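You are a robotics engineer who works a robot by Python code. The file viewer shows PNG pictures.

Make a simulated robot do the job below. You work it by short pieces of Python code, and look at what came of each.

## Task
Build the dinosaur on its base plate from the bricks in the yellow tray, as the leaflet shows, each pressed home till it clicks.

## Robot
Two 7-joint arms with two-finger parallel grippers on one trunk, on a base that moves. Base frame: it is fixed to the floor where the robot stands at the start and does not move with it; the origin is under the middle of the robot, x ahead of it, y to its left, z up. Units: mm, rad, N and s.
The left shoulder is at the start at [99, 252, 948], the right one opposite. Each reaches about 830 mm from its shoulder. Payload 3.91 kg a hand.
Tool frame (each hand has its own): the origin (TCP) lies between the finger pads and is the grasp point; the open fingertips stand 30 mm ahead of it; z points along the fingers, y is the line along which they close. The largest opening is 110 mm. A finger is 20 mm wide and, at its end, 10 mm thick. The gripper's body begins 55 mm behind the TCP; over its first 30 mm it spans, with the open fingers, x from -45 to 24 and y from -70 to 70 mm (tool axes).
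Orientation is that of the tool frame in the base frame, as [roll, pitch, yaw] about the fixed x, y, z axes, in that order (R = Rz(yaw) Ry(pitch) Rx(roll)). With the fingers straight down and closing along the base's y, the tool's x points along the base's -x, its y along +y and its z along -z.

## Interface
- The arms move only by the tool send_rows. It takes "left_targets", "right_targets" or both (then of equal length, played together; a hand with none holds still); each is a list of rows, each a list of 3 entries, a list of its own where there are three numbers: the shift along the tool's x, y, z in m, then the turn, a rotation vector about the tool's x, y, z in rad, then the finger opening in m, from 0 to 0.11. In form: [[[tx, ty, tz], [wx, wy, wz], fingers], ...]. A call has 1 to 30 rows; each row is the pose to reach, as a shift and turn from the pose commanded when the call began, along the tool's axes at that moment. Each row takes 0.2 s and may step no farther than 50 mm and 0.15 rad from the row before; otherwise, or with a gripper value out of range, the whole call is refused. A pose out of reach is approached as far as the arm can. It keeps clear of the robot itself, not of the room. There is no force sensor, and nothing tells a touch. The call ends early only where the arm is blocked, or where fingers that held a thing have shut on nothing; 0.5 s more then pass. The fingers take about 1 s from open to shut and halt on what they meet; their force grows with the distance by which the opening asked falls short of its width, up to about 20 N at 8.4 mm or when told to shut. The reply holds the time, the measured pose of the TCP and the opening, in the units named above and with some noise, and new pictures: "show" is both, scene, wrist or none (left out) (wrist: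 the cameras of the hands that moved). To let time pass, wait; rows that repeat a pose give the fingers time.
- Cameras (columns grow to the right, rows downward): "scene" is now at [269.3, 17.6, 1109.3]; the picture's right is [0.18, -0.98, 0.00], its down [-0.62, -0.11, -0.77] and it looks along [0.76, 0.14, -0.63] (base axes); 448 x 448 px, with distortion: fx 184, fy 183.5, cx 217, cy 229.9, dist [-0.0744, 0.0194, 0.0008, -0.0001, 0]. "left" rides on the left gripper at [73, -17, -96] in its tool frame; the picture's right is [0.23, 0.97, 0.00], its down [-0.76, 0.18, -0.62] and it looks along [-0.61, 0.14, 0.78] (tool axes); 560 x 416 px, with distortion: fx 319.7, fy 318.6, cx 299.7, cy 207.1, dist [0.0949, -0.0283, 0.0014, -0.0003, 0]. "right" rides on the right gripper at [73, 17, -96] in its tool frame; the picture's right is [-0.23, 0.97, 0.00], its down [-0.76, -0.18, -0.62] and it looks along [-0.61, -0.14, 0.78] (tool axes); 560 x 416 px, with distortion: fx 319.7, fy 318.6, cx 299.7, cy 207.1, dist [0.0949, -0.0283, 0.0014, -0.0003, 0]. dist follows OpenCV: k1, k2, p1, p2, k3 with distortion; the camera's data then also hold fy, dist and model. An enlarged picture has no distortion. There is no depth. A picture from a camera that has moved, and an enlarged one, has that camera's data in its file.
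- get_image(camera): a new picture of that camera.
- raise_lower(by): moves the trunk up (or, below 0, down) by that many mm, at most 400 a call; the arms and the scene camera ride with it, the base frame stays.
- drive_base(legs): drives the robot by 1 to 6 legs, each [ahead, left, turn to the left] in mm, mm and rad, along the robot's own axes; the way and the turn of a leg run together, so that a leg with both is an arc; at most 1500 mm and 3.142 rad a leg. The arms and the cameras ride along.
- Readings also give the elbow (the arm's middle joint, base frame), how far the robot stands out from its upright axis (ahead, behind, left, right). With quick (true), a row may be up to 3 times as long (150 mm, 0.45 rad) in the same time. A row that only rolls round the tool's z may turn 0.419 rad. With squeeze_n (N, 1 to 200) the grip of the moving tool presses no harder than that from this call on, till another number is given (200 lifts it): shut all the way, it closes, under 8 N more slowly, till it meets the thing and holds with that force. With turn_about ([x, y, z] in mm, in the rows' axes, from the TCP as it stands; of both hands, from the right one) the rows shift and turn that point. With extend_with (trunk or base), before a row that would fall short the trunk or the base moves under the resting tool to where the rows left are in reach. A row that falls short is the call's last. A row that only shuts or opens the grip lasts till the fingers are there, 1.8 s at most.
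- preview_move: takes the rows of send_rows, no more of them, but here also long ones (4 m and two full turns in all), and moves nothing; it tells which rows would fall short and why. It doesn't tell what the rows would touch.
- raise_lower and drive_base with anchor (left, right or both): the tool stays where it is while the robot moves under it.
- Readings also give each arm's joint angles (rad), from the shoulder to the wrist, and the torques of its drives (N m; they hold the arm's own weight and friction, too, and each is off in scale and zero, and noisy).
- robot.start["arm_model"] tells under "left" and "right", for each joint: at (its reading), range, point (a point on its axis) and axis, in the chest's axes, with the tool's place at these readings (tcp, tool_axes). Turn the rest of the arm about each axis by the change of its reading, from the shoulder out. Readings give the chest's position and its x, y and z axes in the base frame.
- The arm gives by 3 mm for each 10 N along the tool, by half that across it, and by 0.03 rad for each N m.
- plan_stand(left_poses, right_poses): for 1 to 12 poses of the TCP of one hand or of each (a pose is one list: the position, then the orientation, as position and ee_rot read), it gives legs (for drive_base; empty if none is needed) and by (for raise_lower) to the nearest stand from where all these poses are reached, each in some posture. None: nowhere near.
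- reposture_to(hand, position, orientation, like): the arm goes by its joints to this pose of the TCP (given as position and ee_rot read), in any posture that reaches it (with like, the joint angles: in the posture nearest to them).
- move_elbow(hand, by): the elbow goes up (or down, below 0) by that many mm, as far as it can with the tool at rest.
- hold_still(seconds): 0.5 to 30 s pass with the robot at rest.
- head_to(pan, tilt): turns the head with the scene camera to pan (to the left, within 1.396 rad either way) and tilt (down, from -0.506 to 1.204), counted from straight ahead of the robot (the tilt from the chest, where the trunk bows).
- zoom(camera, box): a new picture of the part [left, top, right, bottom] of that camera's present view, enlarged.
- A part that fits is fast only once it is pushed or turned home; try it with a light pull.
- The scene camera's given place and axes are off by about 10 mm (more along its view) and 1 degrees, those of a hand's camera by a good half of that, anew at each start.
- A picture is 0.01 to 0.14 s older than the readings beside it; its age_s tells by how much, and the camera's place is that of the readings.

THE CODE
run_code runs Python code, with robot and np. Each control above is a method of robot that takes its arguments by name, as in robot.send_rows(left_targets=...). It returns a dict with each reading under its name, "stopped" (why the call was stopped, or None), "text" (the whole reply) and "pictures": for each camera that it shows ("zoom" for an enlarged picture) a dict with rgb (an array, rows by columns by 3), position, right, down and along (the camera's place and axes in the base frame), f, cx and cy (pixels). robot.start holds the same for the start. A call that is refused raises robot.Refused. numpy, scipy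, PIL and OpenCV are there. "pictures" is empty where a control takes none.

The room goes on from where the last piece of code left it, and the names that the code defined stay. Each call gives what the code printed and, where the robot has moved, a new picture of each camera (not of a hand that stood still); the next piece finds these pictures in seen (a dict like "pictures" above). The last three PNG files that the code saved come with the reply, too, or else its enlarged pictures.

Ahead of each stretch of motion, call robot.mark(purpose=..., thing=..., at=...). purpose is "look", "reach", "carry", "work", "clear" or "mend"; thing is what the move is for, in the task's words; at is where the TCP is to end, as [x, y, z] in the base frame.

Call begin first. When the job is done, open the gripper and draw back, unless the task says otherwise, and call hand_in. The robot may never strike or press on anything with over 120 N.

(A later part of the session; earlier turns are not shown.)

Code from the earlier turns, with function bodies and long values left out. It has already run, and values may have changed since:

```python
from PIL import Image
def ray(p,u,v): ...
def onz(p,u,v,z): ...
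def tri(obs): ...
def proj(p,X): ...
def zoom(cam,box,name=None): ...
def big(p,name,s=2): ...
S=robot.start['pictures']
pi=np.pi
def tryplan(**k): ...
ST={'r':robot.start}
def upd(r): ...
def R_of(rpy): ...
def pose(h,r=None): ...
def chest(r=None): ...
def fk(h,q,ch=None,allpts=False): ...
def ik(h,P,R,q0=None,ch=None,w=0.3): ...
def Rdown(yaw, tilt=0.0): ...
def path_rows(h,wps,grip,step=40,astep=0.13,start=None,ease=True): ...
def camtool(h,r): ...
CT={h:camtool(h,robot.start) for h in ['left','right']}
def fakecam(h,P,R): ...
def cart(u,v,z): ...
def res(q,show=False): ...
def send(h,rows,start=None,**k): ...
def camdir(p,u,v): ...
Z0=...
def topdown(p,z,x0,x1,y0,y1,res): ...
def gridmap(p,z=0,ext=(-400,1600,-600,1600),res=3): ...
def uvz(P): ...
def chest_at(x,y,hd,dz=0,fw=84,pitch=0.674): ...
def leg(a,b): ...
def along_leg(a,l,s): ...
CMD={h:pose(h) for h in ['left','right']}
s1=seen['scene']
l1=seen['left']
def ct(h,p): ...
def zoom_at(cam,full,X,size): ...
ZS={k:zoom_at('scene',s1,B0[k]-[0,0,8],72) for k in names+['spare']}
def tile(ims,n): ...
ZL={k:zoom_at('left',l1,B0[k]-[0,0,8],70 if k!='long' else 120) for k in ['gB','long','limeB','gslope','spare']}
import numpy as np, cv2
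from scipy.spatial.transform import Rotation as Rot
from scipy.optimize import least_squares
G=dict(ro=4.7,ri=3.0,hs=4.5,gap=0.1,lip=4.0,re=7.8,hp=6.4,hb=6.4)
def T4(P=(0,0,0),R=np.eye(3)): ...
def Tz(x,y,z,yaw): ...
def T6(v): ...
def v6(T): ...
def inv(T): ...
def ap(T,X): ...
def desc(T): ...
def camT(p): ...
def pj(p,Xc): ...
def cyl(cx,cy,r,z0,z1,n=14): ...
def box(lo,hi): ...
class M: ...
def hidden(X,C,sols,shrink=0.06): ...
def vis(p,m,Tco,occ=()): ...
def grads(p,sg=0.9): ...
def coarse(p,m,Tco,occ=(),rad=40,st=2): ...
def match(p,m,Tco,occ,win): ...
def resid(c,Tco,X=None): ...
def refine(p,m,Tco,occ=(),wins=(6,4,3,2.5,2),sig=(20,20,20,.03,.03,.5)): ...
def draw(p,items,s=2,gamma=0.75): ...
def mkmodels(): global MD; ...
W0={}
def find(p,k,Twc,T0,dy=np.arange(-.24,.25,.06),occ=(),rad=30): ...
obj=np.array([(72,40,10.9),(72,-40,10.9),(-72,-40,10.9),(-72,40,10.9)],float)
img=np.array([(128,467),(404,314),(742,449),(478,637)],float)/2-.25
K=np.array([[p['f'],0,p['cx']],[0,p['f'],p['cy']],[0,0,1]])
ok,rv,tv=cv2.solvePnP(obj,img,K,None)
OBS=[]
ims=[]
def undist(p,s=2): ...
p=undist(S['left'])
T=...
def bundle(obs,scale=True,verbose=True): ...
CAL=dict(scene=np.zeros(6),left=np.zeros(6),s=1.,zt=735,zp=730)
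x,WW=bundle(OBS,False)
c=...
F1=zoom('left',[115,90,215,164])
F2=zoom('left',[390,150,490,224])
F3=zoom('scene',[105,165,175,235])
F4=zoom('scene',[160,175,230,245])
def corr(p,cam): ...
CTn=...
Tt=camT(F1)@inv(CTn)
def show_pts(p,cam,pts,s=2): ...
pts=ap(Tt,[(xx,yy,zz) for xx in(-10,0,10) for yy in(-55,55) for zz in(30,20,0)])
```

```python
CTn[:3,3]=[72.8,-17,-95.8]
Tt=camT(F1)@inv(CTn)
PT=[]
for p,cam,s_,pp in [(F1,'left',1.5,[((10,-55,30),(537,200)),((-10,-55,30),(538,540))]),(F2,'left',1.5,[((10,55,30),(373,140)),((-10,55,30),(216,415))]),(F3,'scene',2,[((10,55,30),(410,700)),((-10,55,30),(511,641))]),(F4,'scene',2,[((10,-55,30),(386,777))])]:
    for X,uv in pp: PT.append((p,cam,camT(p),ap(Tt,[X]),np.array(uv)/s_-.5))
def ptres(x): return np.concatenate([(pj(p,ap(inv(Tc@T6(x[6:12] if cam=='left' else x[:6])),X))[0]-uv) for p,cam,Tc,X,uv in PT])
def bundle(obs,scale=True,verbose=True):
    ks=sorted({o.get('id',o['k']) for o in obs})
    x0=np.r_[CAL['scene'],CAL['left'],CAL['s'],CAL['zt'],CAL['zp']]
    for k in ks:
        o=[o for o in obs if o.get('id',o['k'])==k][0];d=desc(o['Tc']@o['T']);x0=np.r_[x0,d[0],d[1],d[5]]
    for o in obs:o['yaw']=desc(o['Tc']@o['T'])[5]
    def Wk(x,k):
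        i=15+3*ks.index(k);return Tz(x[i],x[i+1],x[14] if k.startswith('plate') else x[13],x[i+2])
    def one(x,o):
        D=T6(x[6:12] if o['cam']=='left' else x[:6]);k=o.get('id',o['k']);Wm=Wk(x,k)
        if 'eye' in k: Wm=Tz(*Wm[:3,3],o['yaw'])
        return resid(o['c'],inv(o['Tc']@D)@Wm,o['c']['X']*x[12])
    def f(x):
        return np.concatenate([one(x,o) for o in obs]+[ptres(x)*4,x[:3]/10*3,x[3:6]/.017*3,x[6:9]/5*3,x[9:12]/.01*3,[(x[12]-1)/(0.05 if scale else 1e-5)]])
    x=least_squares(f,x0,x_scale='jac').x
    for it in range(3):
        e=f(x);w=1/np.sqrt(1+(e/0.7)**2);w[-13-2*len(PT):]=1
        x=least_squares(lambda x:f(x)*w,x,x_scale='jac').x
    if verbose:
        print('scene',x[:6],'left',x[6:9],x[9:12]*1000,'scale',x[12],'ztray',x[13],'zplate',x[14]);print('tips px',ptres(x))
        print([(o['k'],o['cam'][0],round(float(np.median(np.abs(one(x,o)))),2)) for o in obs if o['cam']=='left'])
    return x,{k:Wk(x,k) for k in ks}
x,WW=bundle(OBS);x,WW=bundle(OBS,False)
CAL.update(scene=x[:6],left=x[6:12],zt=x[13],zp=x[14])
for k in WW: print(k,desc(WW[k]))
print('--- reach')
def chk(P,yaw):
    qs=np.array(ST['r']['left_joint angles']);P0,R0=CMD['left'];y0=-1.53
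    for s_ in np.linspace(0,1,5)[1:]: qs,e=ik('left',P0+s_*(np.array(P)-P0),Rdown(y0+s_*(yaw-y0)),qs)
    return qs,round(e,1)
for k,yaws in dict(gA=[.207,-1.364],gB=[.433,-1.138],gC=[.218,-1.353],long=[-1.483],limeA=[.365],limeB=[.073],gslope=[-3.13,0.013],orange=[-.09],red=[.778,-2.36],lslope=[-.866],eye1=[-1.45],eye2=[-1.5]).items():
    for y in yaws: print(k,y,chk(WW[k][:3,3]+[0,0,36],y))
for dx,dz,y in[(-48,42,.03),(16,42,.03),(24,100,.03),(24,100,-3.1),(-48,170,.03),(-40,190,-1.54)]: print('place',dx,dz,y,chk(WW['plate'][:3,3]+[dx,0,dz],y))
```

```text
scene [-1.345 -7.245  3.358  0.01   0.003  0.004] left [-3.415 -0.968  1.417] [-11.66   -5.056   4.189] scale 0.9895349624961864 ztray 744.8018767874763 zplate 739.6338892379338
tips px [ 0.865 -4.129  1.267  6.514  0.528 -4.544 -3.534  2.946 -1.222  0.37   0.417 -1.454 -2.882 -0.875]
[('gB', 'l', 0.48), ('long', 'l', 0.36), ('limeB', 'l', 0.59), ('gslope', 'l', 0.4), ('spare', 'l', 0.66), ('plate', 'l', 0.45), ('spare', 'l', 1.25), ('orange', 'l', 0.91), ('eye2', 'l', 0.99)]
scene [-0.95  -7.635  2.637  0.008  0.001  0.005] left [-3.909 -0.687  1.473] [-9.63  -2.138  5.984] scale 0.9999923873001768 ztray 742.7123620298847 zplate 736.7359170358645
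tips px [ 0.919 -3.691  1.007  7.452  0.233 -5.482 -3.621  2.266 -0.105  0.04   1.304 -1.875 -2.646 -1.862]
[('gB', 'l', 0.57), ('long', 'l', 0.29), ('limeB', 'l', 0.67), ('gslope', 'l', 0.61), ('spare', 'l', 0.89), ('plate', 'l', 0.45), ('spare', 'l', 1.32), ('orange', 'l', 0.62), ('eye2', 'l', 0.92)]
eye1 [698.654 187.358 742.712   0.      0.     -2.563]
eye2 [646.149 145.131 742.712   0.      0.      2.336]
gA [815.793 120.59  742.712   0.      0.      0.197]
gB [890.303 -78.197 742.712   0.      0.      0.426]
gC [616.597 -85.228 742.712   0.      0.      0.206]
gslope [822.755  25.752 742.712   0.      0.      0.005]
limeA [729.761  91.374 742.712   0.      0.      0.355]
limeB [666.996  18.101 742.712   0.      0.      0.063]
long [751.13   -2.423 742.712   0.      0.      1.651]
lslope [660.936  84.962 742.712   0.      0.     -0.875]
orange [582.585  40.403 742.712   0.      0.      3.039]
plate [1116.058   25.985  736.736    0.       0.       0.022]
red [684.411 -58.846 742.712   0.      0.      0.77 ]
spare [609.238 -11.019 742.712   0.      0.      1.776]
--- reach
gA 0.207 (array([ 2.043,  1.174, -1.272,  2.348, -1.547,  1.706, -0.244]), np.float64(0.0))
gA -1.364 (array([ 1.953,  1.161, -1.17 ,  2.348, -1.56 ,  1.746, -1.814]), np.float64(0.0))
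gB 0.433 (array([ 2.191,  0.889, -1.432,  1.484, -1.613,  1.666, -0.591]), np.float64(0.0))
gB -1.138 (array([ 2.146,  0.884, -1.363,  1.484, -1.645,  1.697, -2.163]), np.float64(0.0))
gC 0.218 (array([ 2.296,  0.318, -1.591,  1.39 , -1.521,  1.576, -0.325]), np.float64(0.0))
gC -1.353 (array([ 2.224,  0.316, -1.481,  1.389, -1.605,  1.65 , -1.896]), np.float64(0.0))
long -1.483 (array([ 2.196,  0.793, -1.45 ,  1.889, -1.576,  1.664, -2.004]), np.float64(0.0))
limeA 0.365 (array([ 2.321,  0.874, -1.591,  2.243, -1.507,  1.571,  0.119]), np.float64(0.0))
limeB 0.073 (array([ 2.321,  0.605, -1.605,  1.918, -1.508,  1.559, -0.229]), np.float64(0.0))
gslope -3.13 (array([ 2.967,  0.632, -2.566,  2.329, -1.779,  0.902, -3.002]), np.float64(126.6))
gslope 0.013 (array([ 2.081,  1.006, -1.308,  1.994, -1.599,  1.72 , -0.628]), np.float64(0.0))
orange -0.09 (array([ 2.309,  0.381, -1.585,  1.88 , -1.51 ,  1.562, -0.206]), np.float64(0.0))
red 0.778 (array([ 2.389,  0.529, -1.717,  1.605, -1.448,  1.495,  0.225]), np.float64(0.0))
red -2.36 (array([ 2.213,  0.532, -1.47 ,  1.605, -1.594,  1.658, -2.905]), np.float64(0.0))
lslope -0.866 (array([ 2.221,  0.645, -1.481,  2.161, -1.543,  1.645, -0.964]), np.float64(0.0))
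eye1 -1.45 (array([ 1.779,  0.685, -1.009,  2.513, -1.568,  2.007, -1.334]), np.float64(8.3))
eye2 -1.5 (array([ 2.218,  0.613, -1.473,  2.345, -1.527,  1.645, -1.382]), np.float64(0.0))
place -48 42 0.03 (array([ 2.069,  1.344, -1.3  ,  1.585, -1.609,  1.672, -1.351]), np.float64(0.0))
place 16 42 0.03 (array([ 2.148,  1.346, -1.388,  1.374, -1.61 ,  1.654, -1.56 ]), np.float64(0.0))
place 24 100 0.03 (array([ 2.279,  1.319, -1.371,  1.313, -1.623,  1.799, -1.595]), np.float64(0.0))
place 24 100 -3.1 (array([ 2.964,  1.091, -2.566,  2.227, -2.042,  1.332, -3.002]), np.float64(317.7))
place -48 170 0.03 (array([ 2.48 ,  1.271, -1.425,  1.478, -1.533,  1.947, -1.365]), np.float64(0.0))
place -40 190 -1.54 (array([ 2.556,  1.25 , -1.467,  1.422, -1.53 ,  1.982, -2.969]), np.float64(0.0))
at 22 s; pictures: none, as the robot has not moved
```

```python
LOG=[]
def tool():
    global FULL
    FULL=robot.get_image(camera='left')['pictures']['left'];return camT(FULL)@inv(CTn)
def Td(P,yaw): return T4(P,Rdown(yaw))
def yaw_of(T): return np.arctan2(-T[1,0],-T[0,0])
def tdesc(T):
    y=yaw_of(T);return np.r_[T[:3,3],y,1000*Rot.from_matrix(T[:3,:3]@Rdown(y).T).as_rotvec()[:2]]
TC={'T':tool(),'g':110}
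def flow(T0,T1,via=(),turn=None,rad=45,vmax=44,wmax=0.14,f0=0.,f1=0.):
    pts=[T0[:3,3]]+[np.array(v,float) for v in via]+[T1[:3,3]];c=[pts[0]]
    for i in range(1,len(pts)-1):
        a,b,d=pts[i-1],pts[i],pts[i+1];la,lb=np.linalg.norm(b-a),np.linalg.norm(d-b)
        ra=min(la*.5,rad*2 if la>150 else rad);rb=min(lb*.5,rad*2 if lb>150 else rad)
        p0=b+(a-b)/la*ra;p2=b+(d-b)/lb*rb
        c+=[(1-t)**2*p0+2*t*(1-t)*b+t*t*p2 for t in np.linspace(0,1,12)]
    c=np.array(c+[pts[-1]]);s=np.r_[0,np.cumsum(np.linalg.norm(np.diff(c,axis=0),axis=1)+1e-9)];L=s[-1]
    ss=np.linspace(0,L,400);P=np.stack([np.interp(ss,s,c[:,i]) for i in range(3)],1)
    u=np.clip((ss-f0)/max(L-f0-f1,1e-9),0,1);u=.5*u+.5*u*u*(3-2*u)
    dy=(yaw_of(T1)-yaw_of(T0)+pi)%(2*pi)-pi
    if turn is not None and dy*turn<0: dy+=2*pi*np.sign(turn)
    rest=Rot.from_matrix(T1[:3,:3]@(Tz(0,0,0,dy)@T0)[:3,:3].T).as_rotvec()
    m=np.r_[0,np.cumsum(np.maximum(np.diff(ss)/vmax,np.diff(u)*np.hypot(dy,np.linalg.norm(rest))/wmax))]
    n=2
    while True:
        v=np.minimum(1,np.minimum(np.arange(n)+.6,np.arange(n)[::-1]+.45)/2.2)
        if v.sum()>=m[-1]: break
        n+=1
    out=[]
    for mm in np.cumsum(v)/v.sum()*m[-1]:
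        uu=np.interp(mm,m,u)
        out.append(T4([np.interp(mm,m,P[:,i]) for i in range(3)],Rot.from_rotvec(rest*uu).as_matrix()@(Tz(0,0,0,dy*uu)@T0)[:3,:3]))
    return out
def rows_of(Ts,gs,T0=None):
    Ti=inv(TC['T'] if T0 is None else T0);gs=np.broadcast_to(gs,len(Ts))
    return [[((Ti@T)[:3,3]/1000).tolist(),v6(Ti@T)[3:].tolist(),float(g)/1000] for T,g in zip(Ts,gs)]
def go(Ts,gs,check=True,**k):
    gs=np.broadcast_to(gs,len(Ts))
    for i in range(0,len(Ts),30):
        rows=rows_of(Ts[i:i+30],gs[i:i+30])
        if check:
            t=robot.preview_move(left_targets=rows)['text']
            if 'every row is in reach' not in t: raise RuntimeError(t)
        r=upd(robot.send_rows(left_targets=rows,**k));TC['T']=Ts[i:i+30][-1];TC['g']=gs[i:i+30][-1]
        extra={a:b for a,b in r.items() if a not in robot.start and 'allow a turn' not in a}
        if r['stopped'] or extra: print('!!',r['stopped'],extra)
        if r['stopped']: break
    T=tool();LOG.append(dict(cmd=TC['T'],act=T,rd=T4(*pose('left')),r={a:b for a,b in r.items() if a!='pictures'}))
    print('t',r['clock'],'rows',len(Ts),'at',tdesc(T),'act-cmd',tdesc(T)-tdesc(TC['T']),'gap',r['left_finger_gap'])
    return r
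def up(T,dz): return Tz(0,0,dz,0)@T
def hand_sols(g):
    o=[box((-45,-75,-85),(24,75,-53))]
    for sg in(-1,1):
        for th_,z0,z1 in((10,8,30),(15,-55,10)):
            a,b=sorted([sg*g/2,sg*(g/2+th_)]);o.append(box((-10.3,a,z0),(10.3,b,z1)))
    return o
def zoom_obj(cam,full,k,Wm,margin=1.25,minh=70):
    m=MD[k];X=m.samples(np.array([0,0,500.]))[0]
    f=dict(full);T=corr(full,cam);f['position']=T[:3,3];f['right'],f['down'],f['along']=T[:3,:3].T
    uv=proj(f,ap(Wm,X));hh,ww=full['rgb'].shape[:2];uv=np.clip(uv,0,[ww,hh if cam=='scene' else 300]);lo,hi=uv.min(0),uv.max(0);c=(lo+hi)/2
    sy=min(max((hi-lo)[1]*margin,(hi-lo)[0]*margin*hh/ww,minh),hh)/2;sx=sy*ww/hh
    u=np.clip(c[0],sx,ww-sx);v=np.clip(c[1],sy,hh-sy)
    return zoom(cam,[u-sx,v-sy,u+sx,v+sy])
def see(k,Wm=None,others=(),rad=24,rec=True,sig=(20,20,20,.03,.03,.5),gap=None):
    Wm=WW[k] if Wm is None else Wm;Tt=tool();p=zoom_obj('left',FULL,k,Wm);Twc=corr(p,'left');Ti=inv(Twc)
    occ=[(hand_sols(gap or ST['r']['left_finger_gap']),Ti@Tt)]+[(MD[o].sol,Ti@W_) for o,W_ in others]
    T=Ti@Wm
    if rad: T=coarse(p,MD[k],T,occ,rad)[1]
    T,c=refine(p,MD[k],T,occ,sig=sig)
    Wn=Twc@T;print(' see',k,desc(Wn),c and c['q'],'d',(Wn-Wm)[:3,3])
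    if rec and c: OBS.append(dict(k=k,cam='left',Tc=camT(p),c=c,T=T))
    see.last=dict(p=p,T=T,c=c,occ=occ,Twc=Twc,Tt=Tt)
    return Wn,draw(p,[(MD[k],T,occ)],1.5)
def grasp_T(Wm,yaw,tip,dx=0):
    return Td(ap(Wm,[dx,0,0])*[1,1,0]+[0,0,CAL['zt']+tip+30],yaw)
Tg=grasp_T(WW['gA'],desc(WW['gA'])[5],7)
robot.mark(purpose='reach',thing='green 2x2 brick',at=Tg[:3,3].tolist())
Ts=flow(TC['T'],up(Tg,35),via=[up(Tg,110)[:3,3]],f1=10)
r=go(Ts,np.linspace(110,48,len(Ts)+1)[1:])
Wn,im=see('gA');Image.fromarray(im).save('a.png');print(r['text'])
```

```text
t 25.8 rows 15 at [817.998 120.491 812.086   0.195   1.062  -0.781] act-cmd [ 2.205 -0.099 -2.626 -0.002  1.062 -0.781] gap 48.1
 see gA [817.751 121.16  740.935  -0.001  -0.002   0.197] (319, 364, 0.31) d [ 1.958  0.569 -1.778]
clock: 25.8
left_position: [816.8, 121.3, 812.2]
left_ee_rot: [3.139, 0.001, -2.945]
left_finger_gap: 48.1
left_joint angles: [2.447, 1.183, -1.6, 2.33, -1.403, 1.635, -0.267]
left_joint torques: [10.88, -2.01, 6.79, -0.81, -0.02, 0.01, -0.04]
left_elbow: [1079.9, 282.9, 977.3]
right_position: [226.6, 97.5, 928.9]
right_ee_rot: [3.139, 0.006, 2.511]
right_finger_gap: 110.0
right_joint angles: [2.519, 1.182, -1.29, 2.18, -1.155, 1.932, -2.948]
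right_joint torques: [10.66, -3.21, 7.89, -1.62, 0.15, 0.01, -0.13]
right_elbow: [-18.2, 243.4, 999.3]
left joints allow a turn about the tool's z of: [2.618, -3.142]
trunk travel left (down, up): [-207.0, 307.0]
robot x, y, heading: [517.7, 509.5, -1.53]
stands out: [461.0, 324.0, 613.0, 620.0]
chest position: [521.8, 425.3, 961.7]
chest axes: [[0.0341, -0.7814, -0.6231], [0.9991, 0.0436, 0.0001], [0.0271, -0.6225, 0.7821]]
head pan, tilt: [0.45, 0.6]
at 26 s; pictures: scene, left, a.png
```

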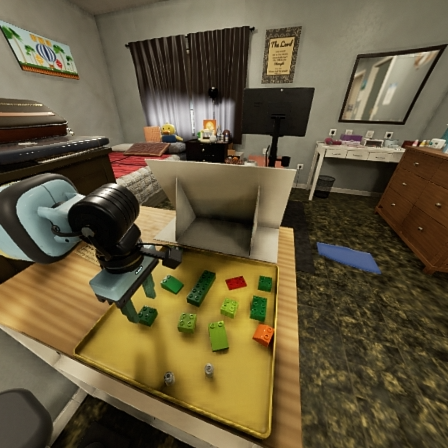

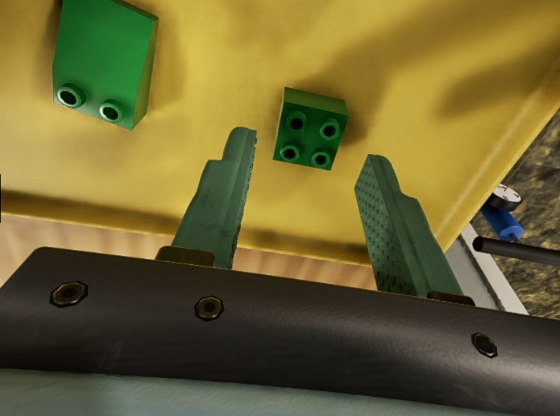

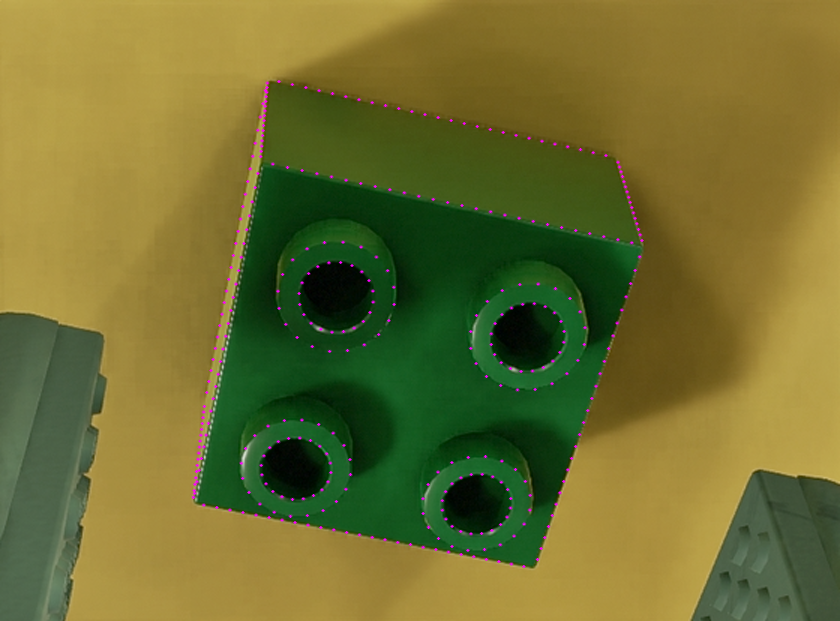

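```python
Wn2,im=see('gslope')
Tt=tool()
F5=zoom('left',[205,110,295,177]);F6=zoom('left',[325,140,415,207])
pts=ap(Tt,[(xx,yy,zz) for xx in(-10,0,10) for yy in(-24,24) for zz in(30,20)])
Image.fromarray(np.hstack([show_pts(F5,'left',pts,1.5),show_pts(F6,'left',pts,1.5)])).save('a.png')
s2=robot.get_image(camera='scene')['pictures']['scene'];print(s2['position'],s1['position'],s2['along'].tolist(),s1['along'].tolist())
p=zoom_at('scene',s2,ap(Tt,[0,0,25]),72);Image.fromarray(show_pts(p,'scene',pts)).save('b.png')
for i,o in enumerate(OBS): o['old']=o['cam']=='scene0' or (o['cam']=='left' and o['c']['f']<700)
x,W1=bundle([o for o in OBS if not o['old']],True)
x,W1=bundle([o for o in OBS if not o['old']],False);print(desc(W1['gA']))
```

```text
see gslope [824.804  25.953 741.346  -0.007   0.012  -0.004] (265, 295, 0.23) d [ 2.049  0.201 -1.366]
[ 574.   247.2 1118.9] [ 574.1  247.3 1118.8] [0.3909, -0.727, -0.5645] [0.3909, -0.727, -0.5645]
scene [-0.009 -8.517  4.295  0.005 -0.003  0.007] left [-4.739 -0.379  1.684] [-7.094  3.05   6.197] scale 0.990663901327647 ztray 743.5018903230826 zplate 738.8488904079409
tips px [ 1.155 -4.751  0.172  7.383  0.394 -4.697 -3.808  3.168 -0.238  0.899  1.436 -1.348 -2.281 -0.612]
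[('gB', 'l', 0.39), ('long', 'l', 0.38), ('limeB', 'l', 0.43), ('gslope', 'l', 0.89), ('spare', 'l', 0.52), ('plate', 'l', 0.44), ('gA', 'l', 0.88), ('gslope', 'l', 1.14)]
scene [ 0.278 -8.936  2.858  0.004 -0.003  0.007] left [-4.923 -0.423  1.691] [-7.304  4.12   6.499] scale 0.9999978173419489 ztray 741.1796626558543 zplate 735.8827081680005
tips px [ 1.309 -4.587  0.198  7.623  0.4   -4.681 -3.855  3.103  0.679  0.981  2.066 -1.216 -2.839 -0.748]
[('gB', 'l', 0.41), ('long', 'l', 0.31), ('limeB', 'l', 0.46), ('gslope', 'l', 1.42), ('spare', 'l', 0.75), ('plate', 'l', 0.44), ('gA', 'l', 0.49), ('gslope', 'l', 1.06)]
[817.512 121.106 741.18    0.      0.      0.199]
at 26 s; pictures: a.png, b.png
```

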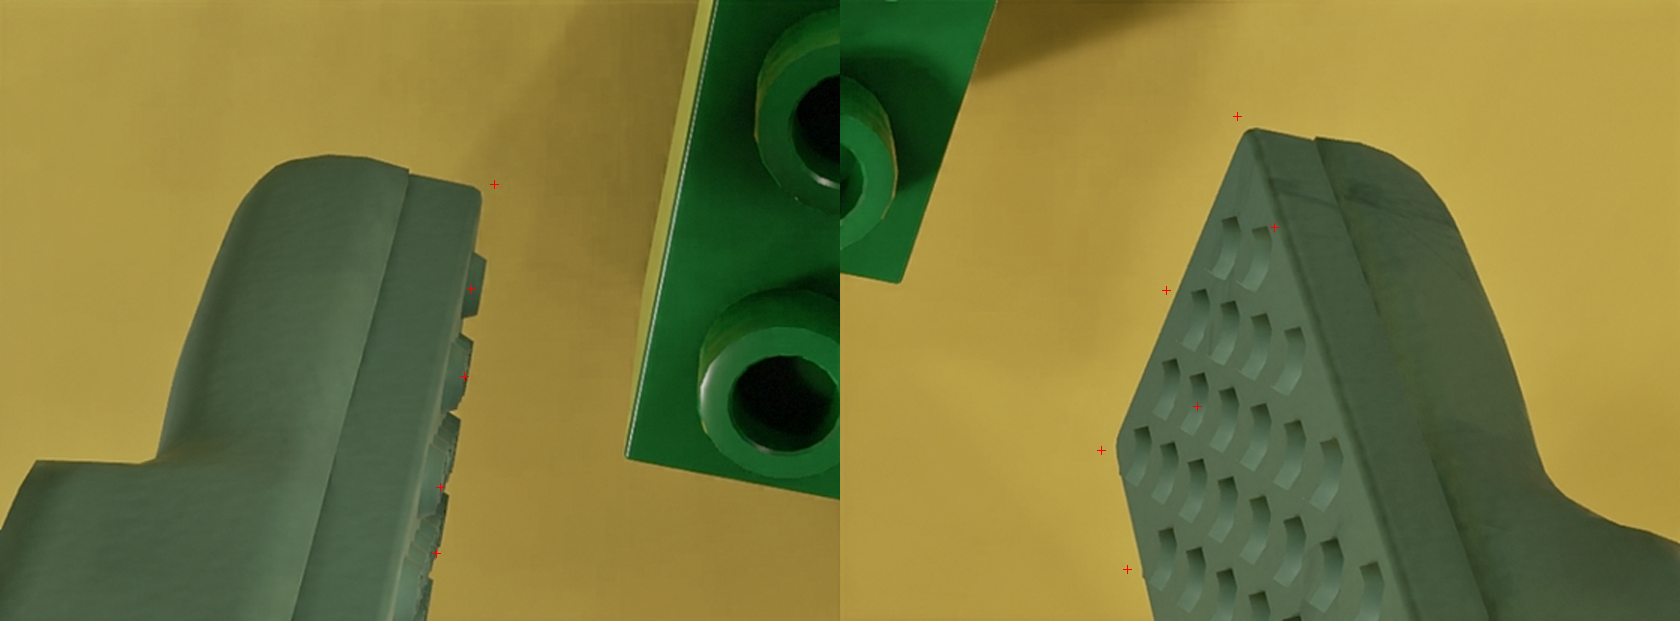

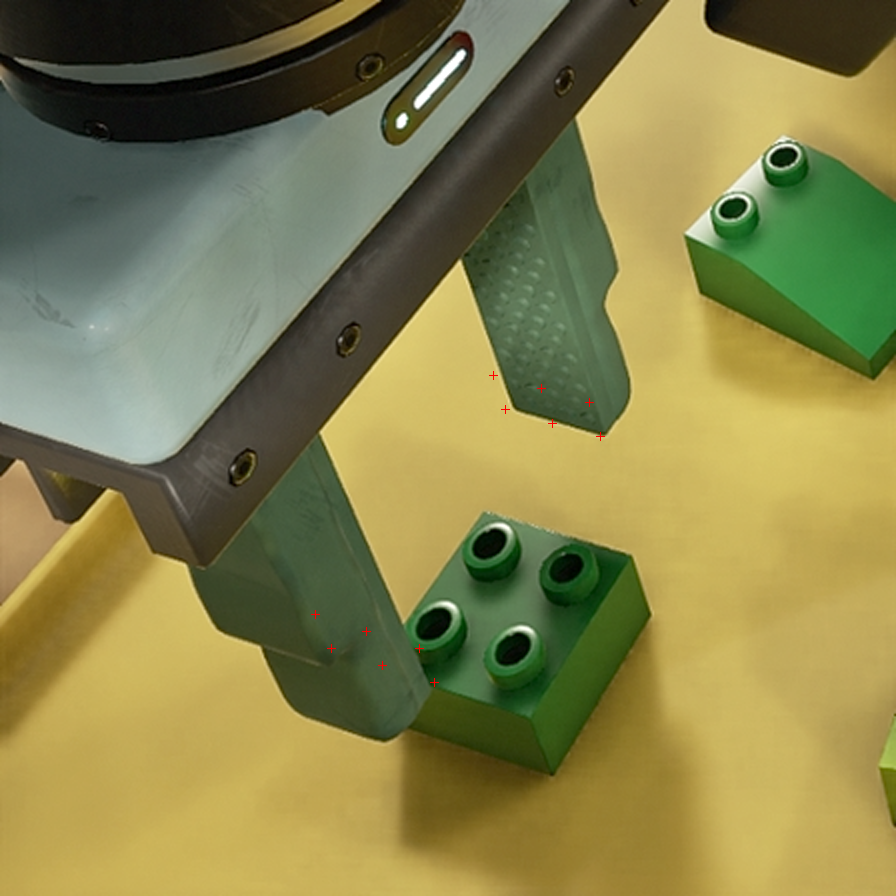

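```python
Ta=camT(F1)@inv(CTn);F7=p
PT=[]
for p,cam,s_,T_,pp in [(F1,'left',1.5,Ta,[((9.7,-55.55,30),(537,200)),((-9.7,-55.55,30),(538,540))]),(F2,'left',1.5,Ta,[((9.7,55.55,30),(373,140)),((-9.7,55.55,30),(216,415))]),(F3,'scene',2,Ta,[((9.7,55.55,30),(410,700)),((-9.7,55.55,30),(511,641))]),(F4,'scene',2,Ta,[((9.7,-55.55,30),(386,777))]),(F5,'left',1.5,Tt,[((9.7,-24.6,30),(482,188))]),(F6,'left',1.5,Tt,[((9.7,24.6,30),(406,126)),((-9.7,24.6,30),(274,444))]),(F7,'scene',2,Tt,[((9.7,-24.6,30),(604,436)),((-9.7,-24.6,30),(514,410))])]:
    for X,uv in pp: PT.append((p,cam,camT(p),ap(T_,[X]),np.array(uv)/s_-.5))
x,W1=bundle(OBS,True)
x,W1=bundle([o for o in OBS if not o['old']],True)
x,W1=bundle([o for o in OBS if not o['old']],False);print(desc(W1['gA']),desc(W1['plate']))
```

```text
scene [-0.119 -6.987  1.865  0.01  -0.001  0.007] left [-4.334 -0.596  0.382] [-10.19    0.129   6.511] scale 0.9944623024791662 ztray 743.3505614088326 zplate 740.1711836396211
tips px [-0.476  0.334 -0.546  2.819 -0.439 -1.876 -0.459 -1.479  0.263  0.701 -0.013 -0.127 -0.528 -1.604  2.458  1.038 -1.431 -1.07  -1.347  0.897 -0.228 -0.313
 -0.985 -0.499]
[('gB', 'l', 0.38), ('long', 'l', 0.42), ('limeB', 'l', 0.52), ('gslope', 'l', 0.8), ('spare', 'l', 0.61), ('plate', 'l', 0.41), ('spare', 'l', 1.75), ('orange', 'l', 0.85), ('eye2', 'l', 1.1), ('gA', 'l', 0.58), ('gslope', 'l', 1.26)]
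scene [ 0.67  -7.71   3.048  0.008 -0.004  0.007] left [-4.817 -0.584  0.539] [-9.953  3.299  6.214] scale 0.994318545448335 ztray 743.3521731163518 zplate 739.2300306003503
tips px [-0.879 -0.782 -1.526  2.265 -0.346 -1.328 -0.751 -1.003 -0.171  0.844 -0.204 -0.155 -0.824 -0.653  3.017  0.537 -0.716 -0.779 -1.218  1.25   0.418  0.041
 -0.301 -0.26 ]
[('gB', 'l', 0.38), ('long', 'l', 0.4), ('limeB', 'l', 0.39), ('gslope', 'l', 0.65), ('spare', 'l', 0.57), ('plate', 'l', 0.47), ('gA', 'l', 0.59), ('gslope', 'l', 0.68)]
scene [ 0.808 -7.943  2.35   0.008 -0.004  0.007] left [-4.909 -0.631  0.517] [-10.265   3.835   6.423] scale 0.9999976684872633 ztray 742.2151236381026 zplate 737.616106996503
tips px [-0.752 -0.615 -1.441  2.41  -0.481 -1.395 -0.889 -1.154  0.269  1.013  0.101  0.032 -1.099 -0.568  3.215  0.673 -0.66  -0.76  -1.195  1.189  0.658 -0.906
  0.021 -1.176]
[('gB', 'l', 0.44), ('long', 'l', 0.3), ('limeB', 'l', 0.42), ('gslope', 'l', 0.83), ('spare', 'l', 0.77), ('plate', 'l', 0.45), ('gA', 'l', 0.53), ('gslope', 'l', 0.78)]
[817.093 120.88  742.215   0.      0.      0.2  ] [1118.121   27.26   737.616    0.       0.       0.025]
at 26 s; pictures: none, as the robot has not moved
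```

```python
CAL.update(scene=x[:6],left=x[6:12],zt=x[13],zp=x[14]);WW.update(W1)
def sync(): TC['T']=tool()
def grip(k,Tg,shut=20):
    sync();Ts=flow(TC['T'],Tg,via=[up(Tg,22)[:3,3]],vmax=16,rad=5)
    r=go(Ts+[Tg],[TC['g']]*len(Ts)+[shut])
    Wn,im=see(k,rec=False);Hh=inv(see.last['Tt'])@Wn;print(' in hand',Hh[:3,3],desc(T4(R=Rdown(0))@Hh)[3:])
    return Hh,im
Tg=grasp_T(WW['gA'],desc(WW['gA'])[5],7)
HH,im=grip('gA',Tg);Image.fromarray(im).save('a.png')
```

```text
t 27.9 rows 6 at [816.734 121.427 780.414   0.202   1.769  -2.336] act-cmd [-0.36   0.547  1.199  0.002  1.769 -2.336] gap 30.8
 see gA [816.909 121.651 742.067   0.002  -0.004   0.199] (229, 280, 0.42) d [-0.185  0.77  -0.148]
 in hand [-0.115  0.135 38.348] [ 0.001 -0.001 -0.003]
at 28 s; pictures: scene, left, a.png
```

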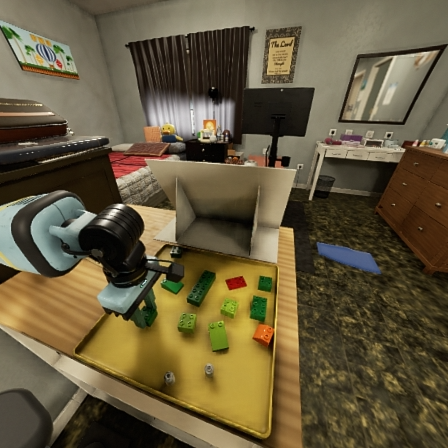

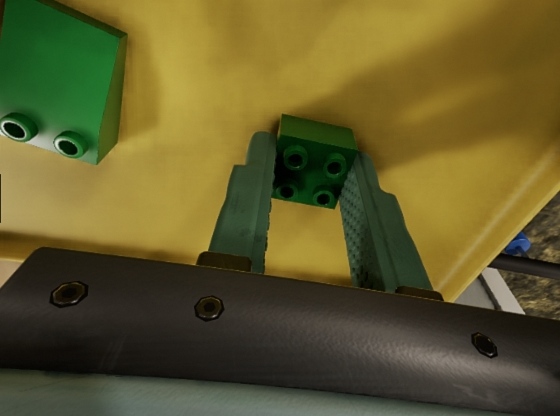

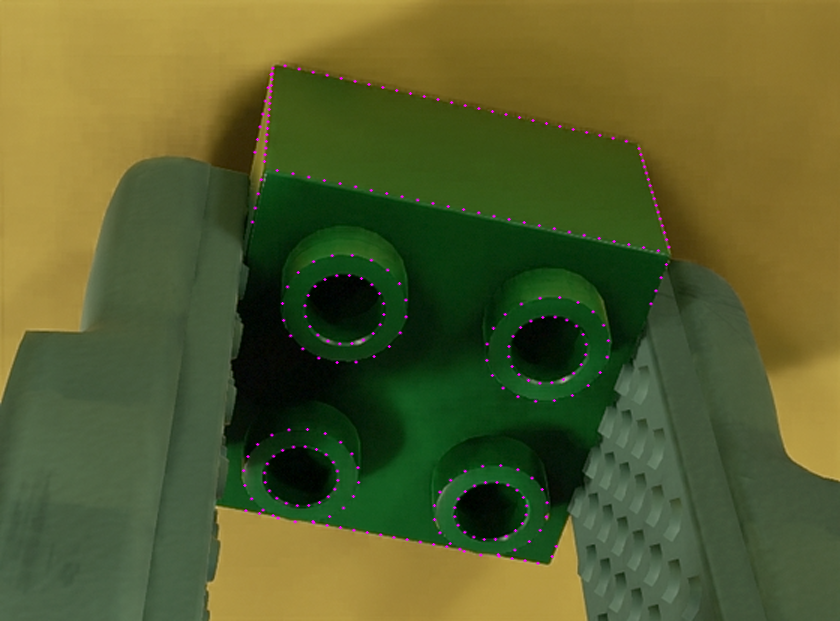

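```python
Hb=19.2
SLOT=dict(gA=(-16,0,0,0),gB=(48,0,0,0),long=(16,0,Hb,0),limeA=(16,0,2*Hb,0),limeB=(48,0,2*Hb,0),gslope=(-24,0,2*Hb,0),orange=(16,0,3*Hb,0),gC=(48,0,3*Hb,0),red=(56,0,4*Hb,0),lslope=(56,0,4*Hb+6.4,pi),eye1=(40,8,5*Hb+6.4,0),eye2=(40,-8,5*Hb+6.4,0))
SYM=dict(gA=pi)
def slot(k,Wp=None):
    x_,y_,z_,a=SLOT[k];return (WW['plate'] if Wp is None else Wp)@Tz(0,0,0,pi)@Tz(x_,y_,z_+G['hb'],a+SYM.get(k,0))
PLACED=[]
def carry(k,hover=13,zc=None,turn=None,thing=None):
    Tp=slot(k)@inv(HH);robot.mark(purpose='carry',thing=thing,at=Tp[:3,3].tolist())
    sync();T0=TC['T'];Th=up(Tp,hover);zc=zc or max(T0[2,3]+65,Th[2,3]+45)
    Ts=flow(T0,Th,via=[np.r_[T0[:2,3],zc],np.r_[Th[:2,3],zc]],f0=30,f1=20,turn=turn)
    return go(Ts,TC['g'])
print(tdesc(slot('gA')@inv(HH)))
r=carry('gA',thing='green 2x2 brick');print(r['left_elbow'],uvz(np.array(r['left_elbow'])))
Tt=tool();Wb,im1=see('gA',Tt@HH,rec=False,rad=8);H2=inv(Tt)@Wb;print(desc(inv(HH)@H2))
Wp,im2=see('plate',others=[('gA',Wb)],rad=10)
Image.fromarray(np.hstack([im1,im2])).save('a.png');print(desc(inv(slot('gA',Wp))@Wb))
```

```text
[1134.045   27.544  782.364    0.027   -0.757    1.041]
t 30.8 rows 12 at [1133.095   28.54   796.672    0.028   -4.177    2.07 ] act-cmd [-0.95   0.996  1.307  0.001 -3.421  1.029] gap 30.8
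[1096.9, 333.3, 958.2] [635.884  39.926 958.2  ]
 see gA [1133.248   28.55   758.103   -0.003    0.001    0.027] (245, 280, 0.31) d [ 0.121  0.032 -0.22 ]
[ 0.122  0.03  -0.22   0.    -0.     0.001]
 see plate [1116.554   28.154  738.897    0.001    0.004    0.027] (711, 741, 0.31) d [-1.567  0.894  1.281]
[ 0.631 -0.025 12.865 -0.004 -0.003  0.   ]
at 31 s; pictures: scene, left, a.png
```

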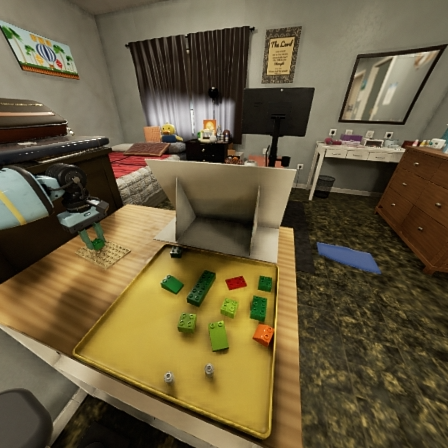

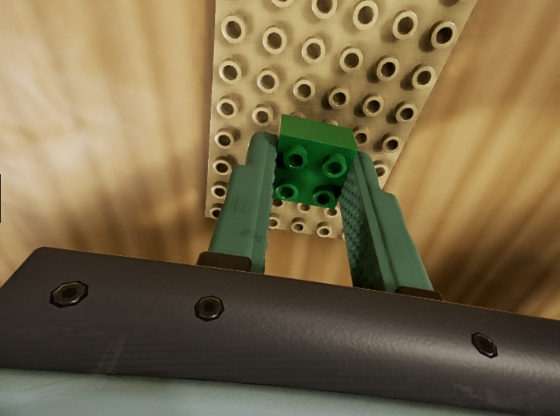

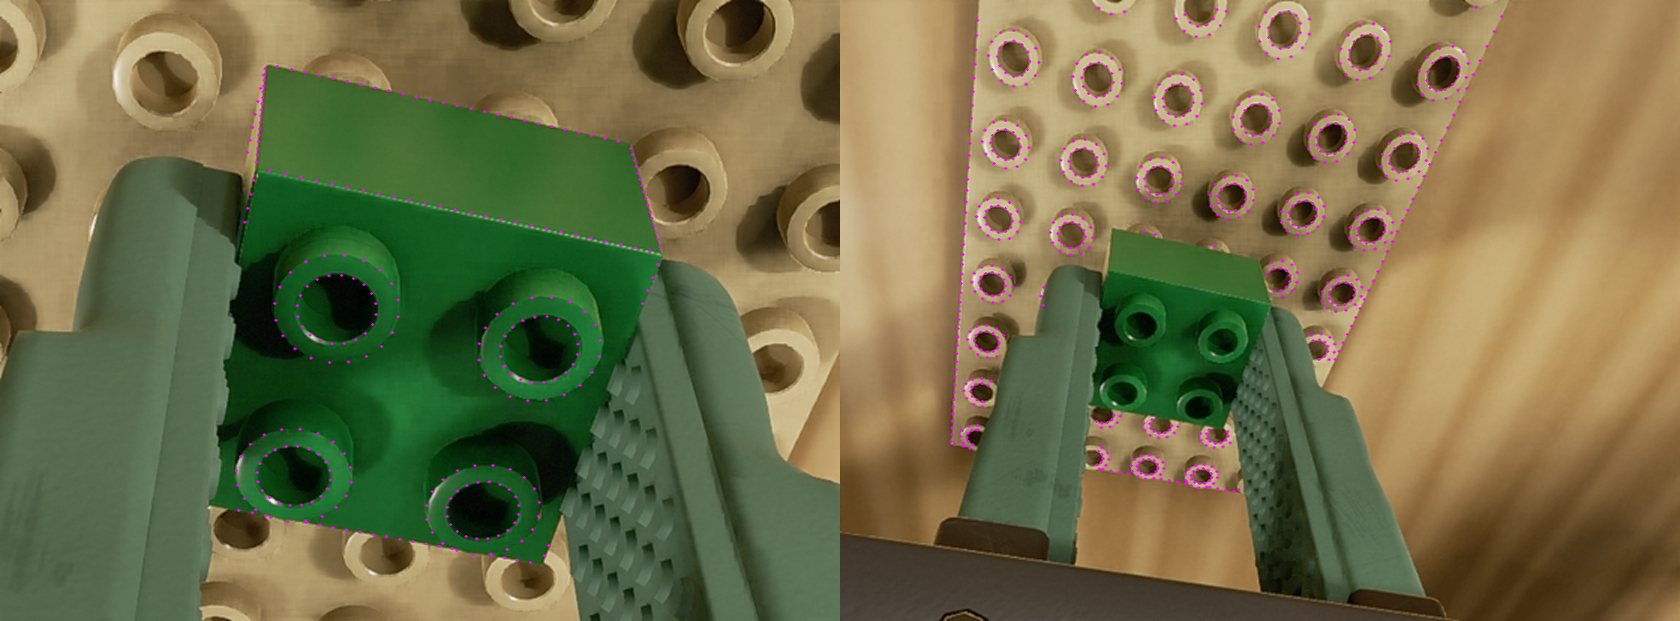

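```python
WW['plate']=Tz(*Wp[:3,3],desc(Wp)[5]);HH=H2
def measure(k,name='a.png',radb=6,rec=False):
    global HH,Wp,Wb
    Tt=tool();oth=[(o,slot(o)) for o in PLACED]
    Wb,im1=see(k,Tt@HH,others=oth,rec=False,rad=radb);H2=inv(Tt)@Wb;print(' slip',desc(inv(HH)@H2));HH=H2
    Wp,im2=see('plate',others=[(k,Wb)]+oth,rad=10,rec=rec)
    E=inv(slot(k,Wp))@Wb;print(' ERR',desc(E),'torq',ST['r']['left_joint torques'])
    Image.fromarray(np.hstack([im1,im2])).save(name);return E
Tp=slot('gA',Wp)@inv(HH);sync()
r=go([up(Tp,z) for z in (9,6,4,2.5)],20);E=measure('gA')
```

```text
t 31.8 rows 4 at [1131.021   27.443  786.787    0.028   -3.387    0.681] act-cmd [-1.499 -0.957  0.477  0.001 -3.457 -4.043] gap 30.8
 see gA [1131.206   27.491  748.277   -0.001   -0.001    0.028] (234, 280, 0.35) d [-0.021  0.008  0.059]
 slip [-0.021  0.008  0.059  0.001 -0.     0.001]
 see plate [1115.712   27.655  738.647    0.002    0.002    0.027] (722, 753, 0.3) d [-0.842 -0.499 -0.25 ]
 ERR [-0.538 -0.563  3.267 -0.004 -0.003  0.001] torq [10.55, -2.46, 7.18, 0.69, 0.0, -0.18, 0.07]
at 32 s; pictures: scene, left, a.png
```

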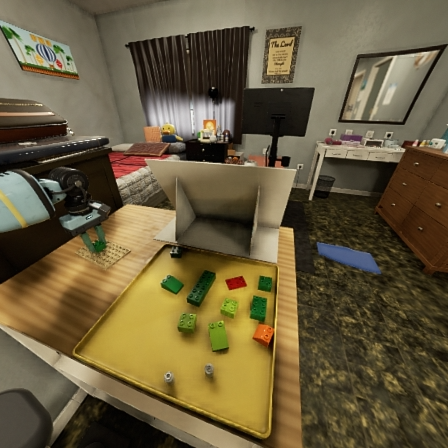

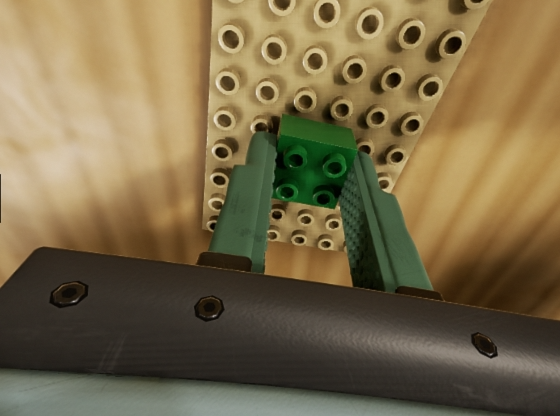

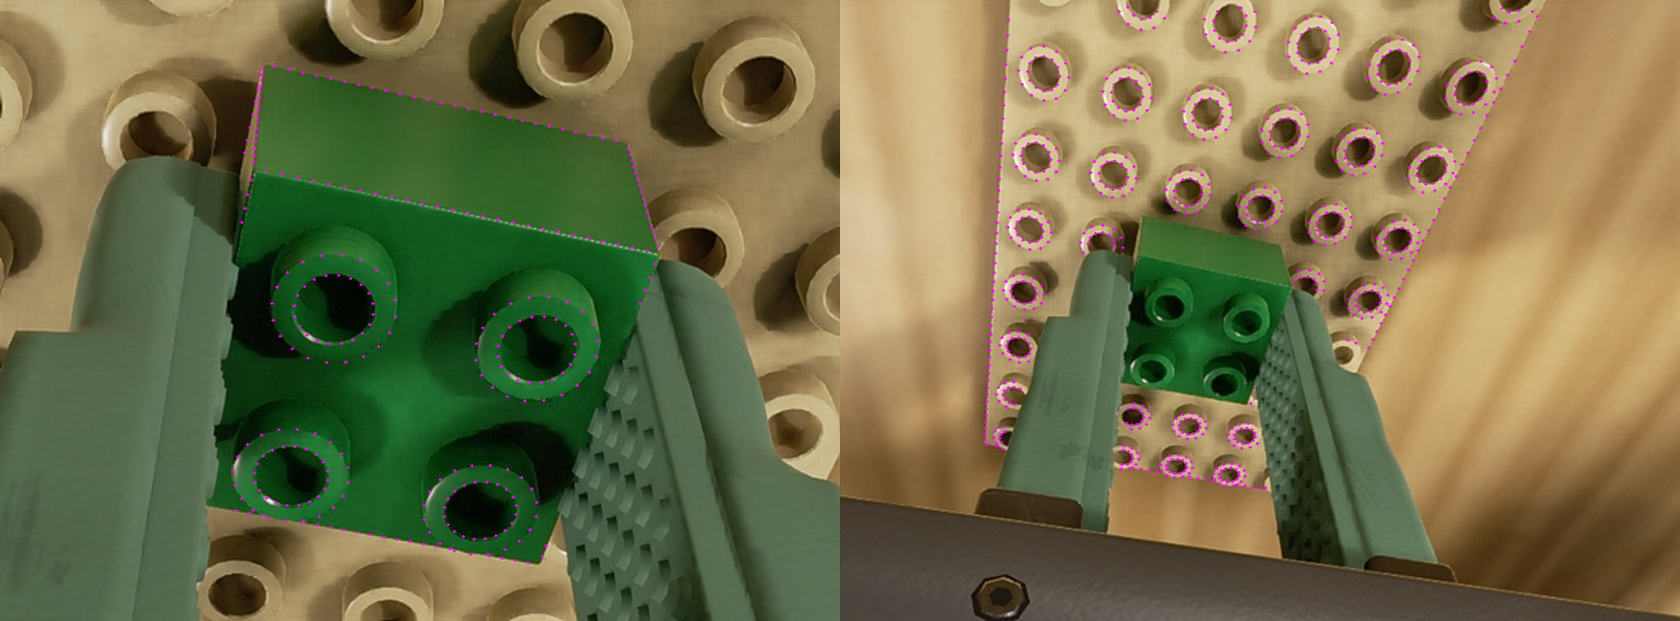

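```python
def jac(q):
    P,R=fk('left',q);J=np.zeros((6,7))
    for i in range(7):
        d=np.array(q,float);d[i]+=1e-5;p,r_=fk('left',d);J[:3,i]=(p-P)/1e-5/1000;J[3:,i]=Rot.from_matrix(r_@np.linalg.inv(R)).as_rotvec()/1e-5
    return J
def shiftp(T,d): # shift along the plate's axes
    return T4(WW['plate'][:3,:3]@np.array(d,float))@T
robot.mark(purpose='work',thing='press the green 2x2 brick home',at=Tp[:3,3].tolist())
T0=TC['T']
r=go([shiftp(T0,(.45,.45,z)) for z in (-1.5,-3.5,-5.5,-7)],20);E=measure('gA')
print(jac(r['left_joint angles'])[2],[l['r']['left_joint torques'] for l in LOG[-3:]],r['left_position'])
```

```text
t 32.7 rows 4 at [1130.912   27.28   786.658    0.027   -1.159   -1.109] act-cmd [-2.045 -1.582  7.349 -0.    -1.229 -5.833] gap 30.9
 see gA [1131.167   27.413  748.173    0.001   -0.003    0.027] (237, 280, 0.34) d [ 0.    -0.001  0.024]
 slip [ 0.    -0.001  0.024  0.    -0.001  0.   ]
 see plate [1115.736   27.559  738.601    0.002    0.002    0.027] (725, 753, 0.31) d [-0.817 -0.595 -0.296]
 ERR [-0.603 -0.546  3.212 -0.001 -0.006  0.   ] torq [4.93, -1.91, 3.29, 0.02, 0.0, -0.51, -0.01]
[ 0.41  -0.042  0.325 -0.004  0.     0.    -0.   ] [[11.47, -2.37, 8.12, 0.28, -0.05, -0.09, 0.02], [10.55, -2.46, 7.18, 0.69, 0.0, -0.18, 0.07], [4.93, -1.91, 3.29, 0.02, 0.0, -0.51, -0.01]] [1131.8, 27.4, 787.1]
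at 33 s; pictures: scene, a.png
```

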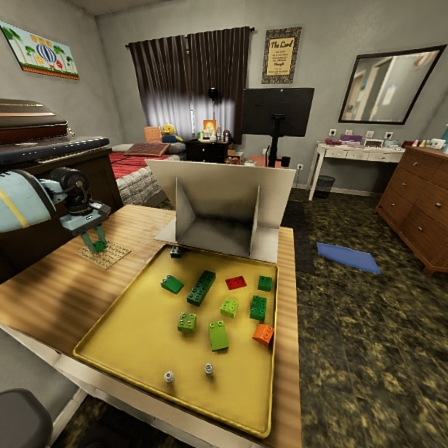

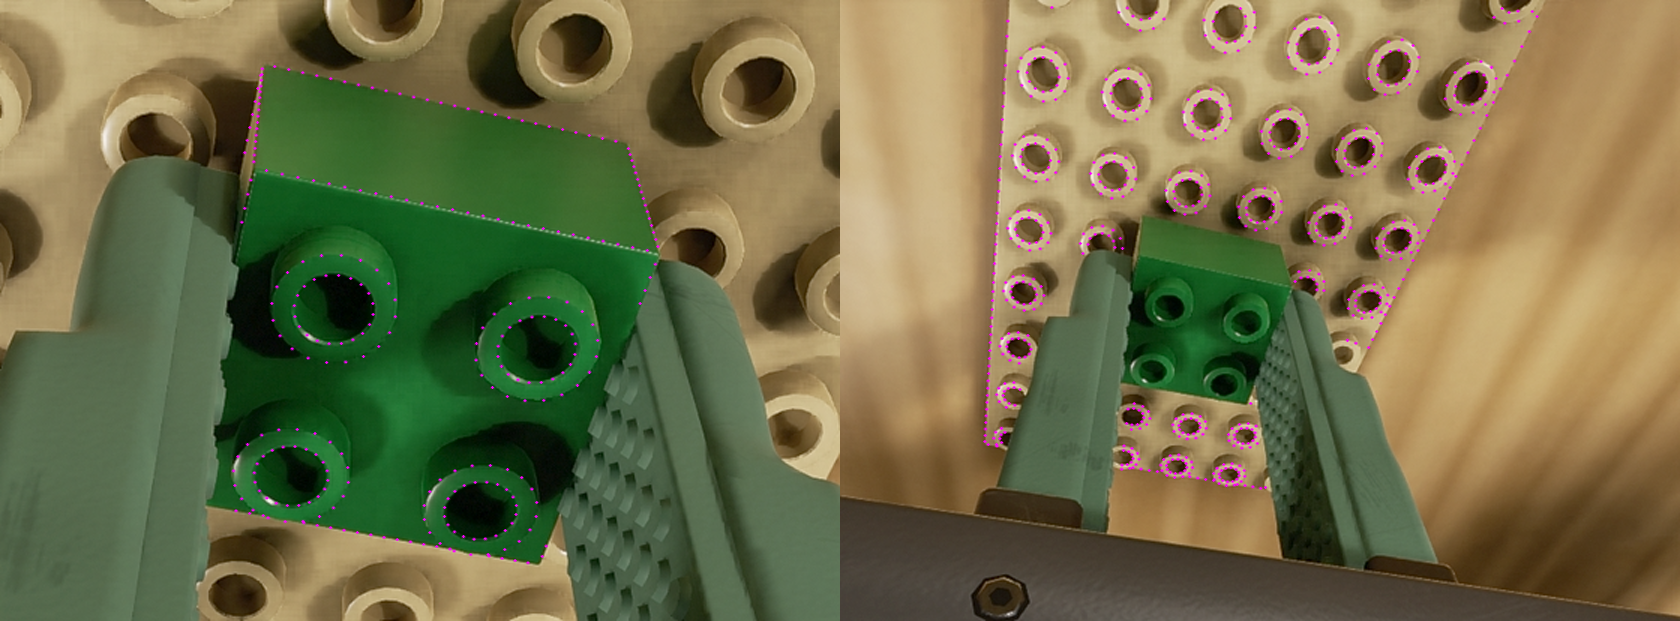

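```python
def sceneview(X,name='b.png',size=40):
    s_=robot.get_image(camera='scene')['pictures']['scene'];f=dict(s_);T=corr(s_,'scene');f['position']=T[:3,3];f['right'],f['down'],f['along']=T[:3,:3].T
    p=zoom_at('scene',f,X,size)
    if name: Image.fromarray(draw(p,[],2)).save(name)
    return p
pa=sceneview(slot('gA')[:3,3],None)
r=go([shiftp(T0,(.9,.9,z)) for z in (-9,-11,-12)],20);E=measure('gA')
pb=sceneview(slot('gA')[:3,3],None);Image.fromarray(np.hstack([draw(pa,[],1.8),draw(pb,[],1.8)])).save('b.png')
```

```text
t 33.4 rows 3 at [1131.241   27.258  786.527    0.026   -5.501    0.971] act-cmd [-2.155 -2.066 12.218 -0.002 -5.571 -3.753] gap 30.8
 see gA [1131.478   27.301  748.209    0.003   -0.006    0.027] (239, 284, 0.33) d [0.063 0.078 0.168]
 slip [ 0.065  0.075  0.168  0.006 -0.005  0.001]
 see plate [1116.059   27.467  738.643    0.002    0.002    0.027] (720, 750, 0.33) d [-0.495 -0.687 -0.255]
 ERR [-0.609 -0.554  3.198  0.001 -0.008  0.   ] torq [1.26, -1.07, 0.5, 0.12, 0.01, -0.56, -0.07]
at 33 s; pictures: scene, a.png, b.png
```

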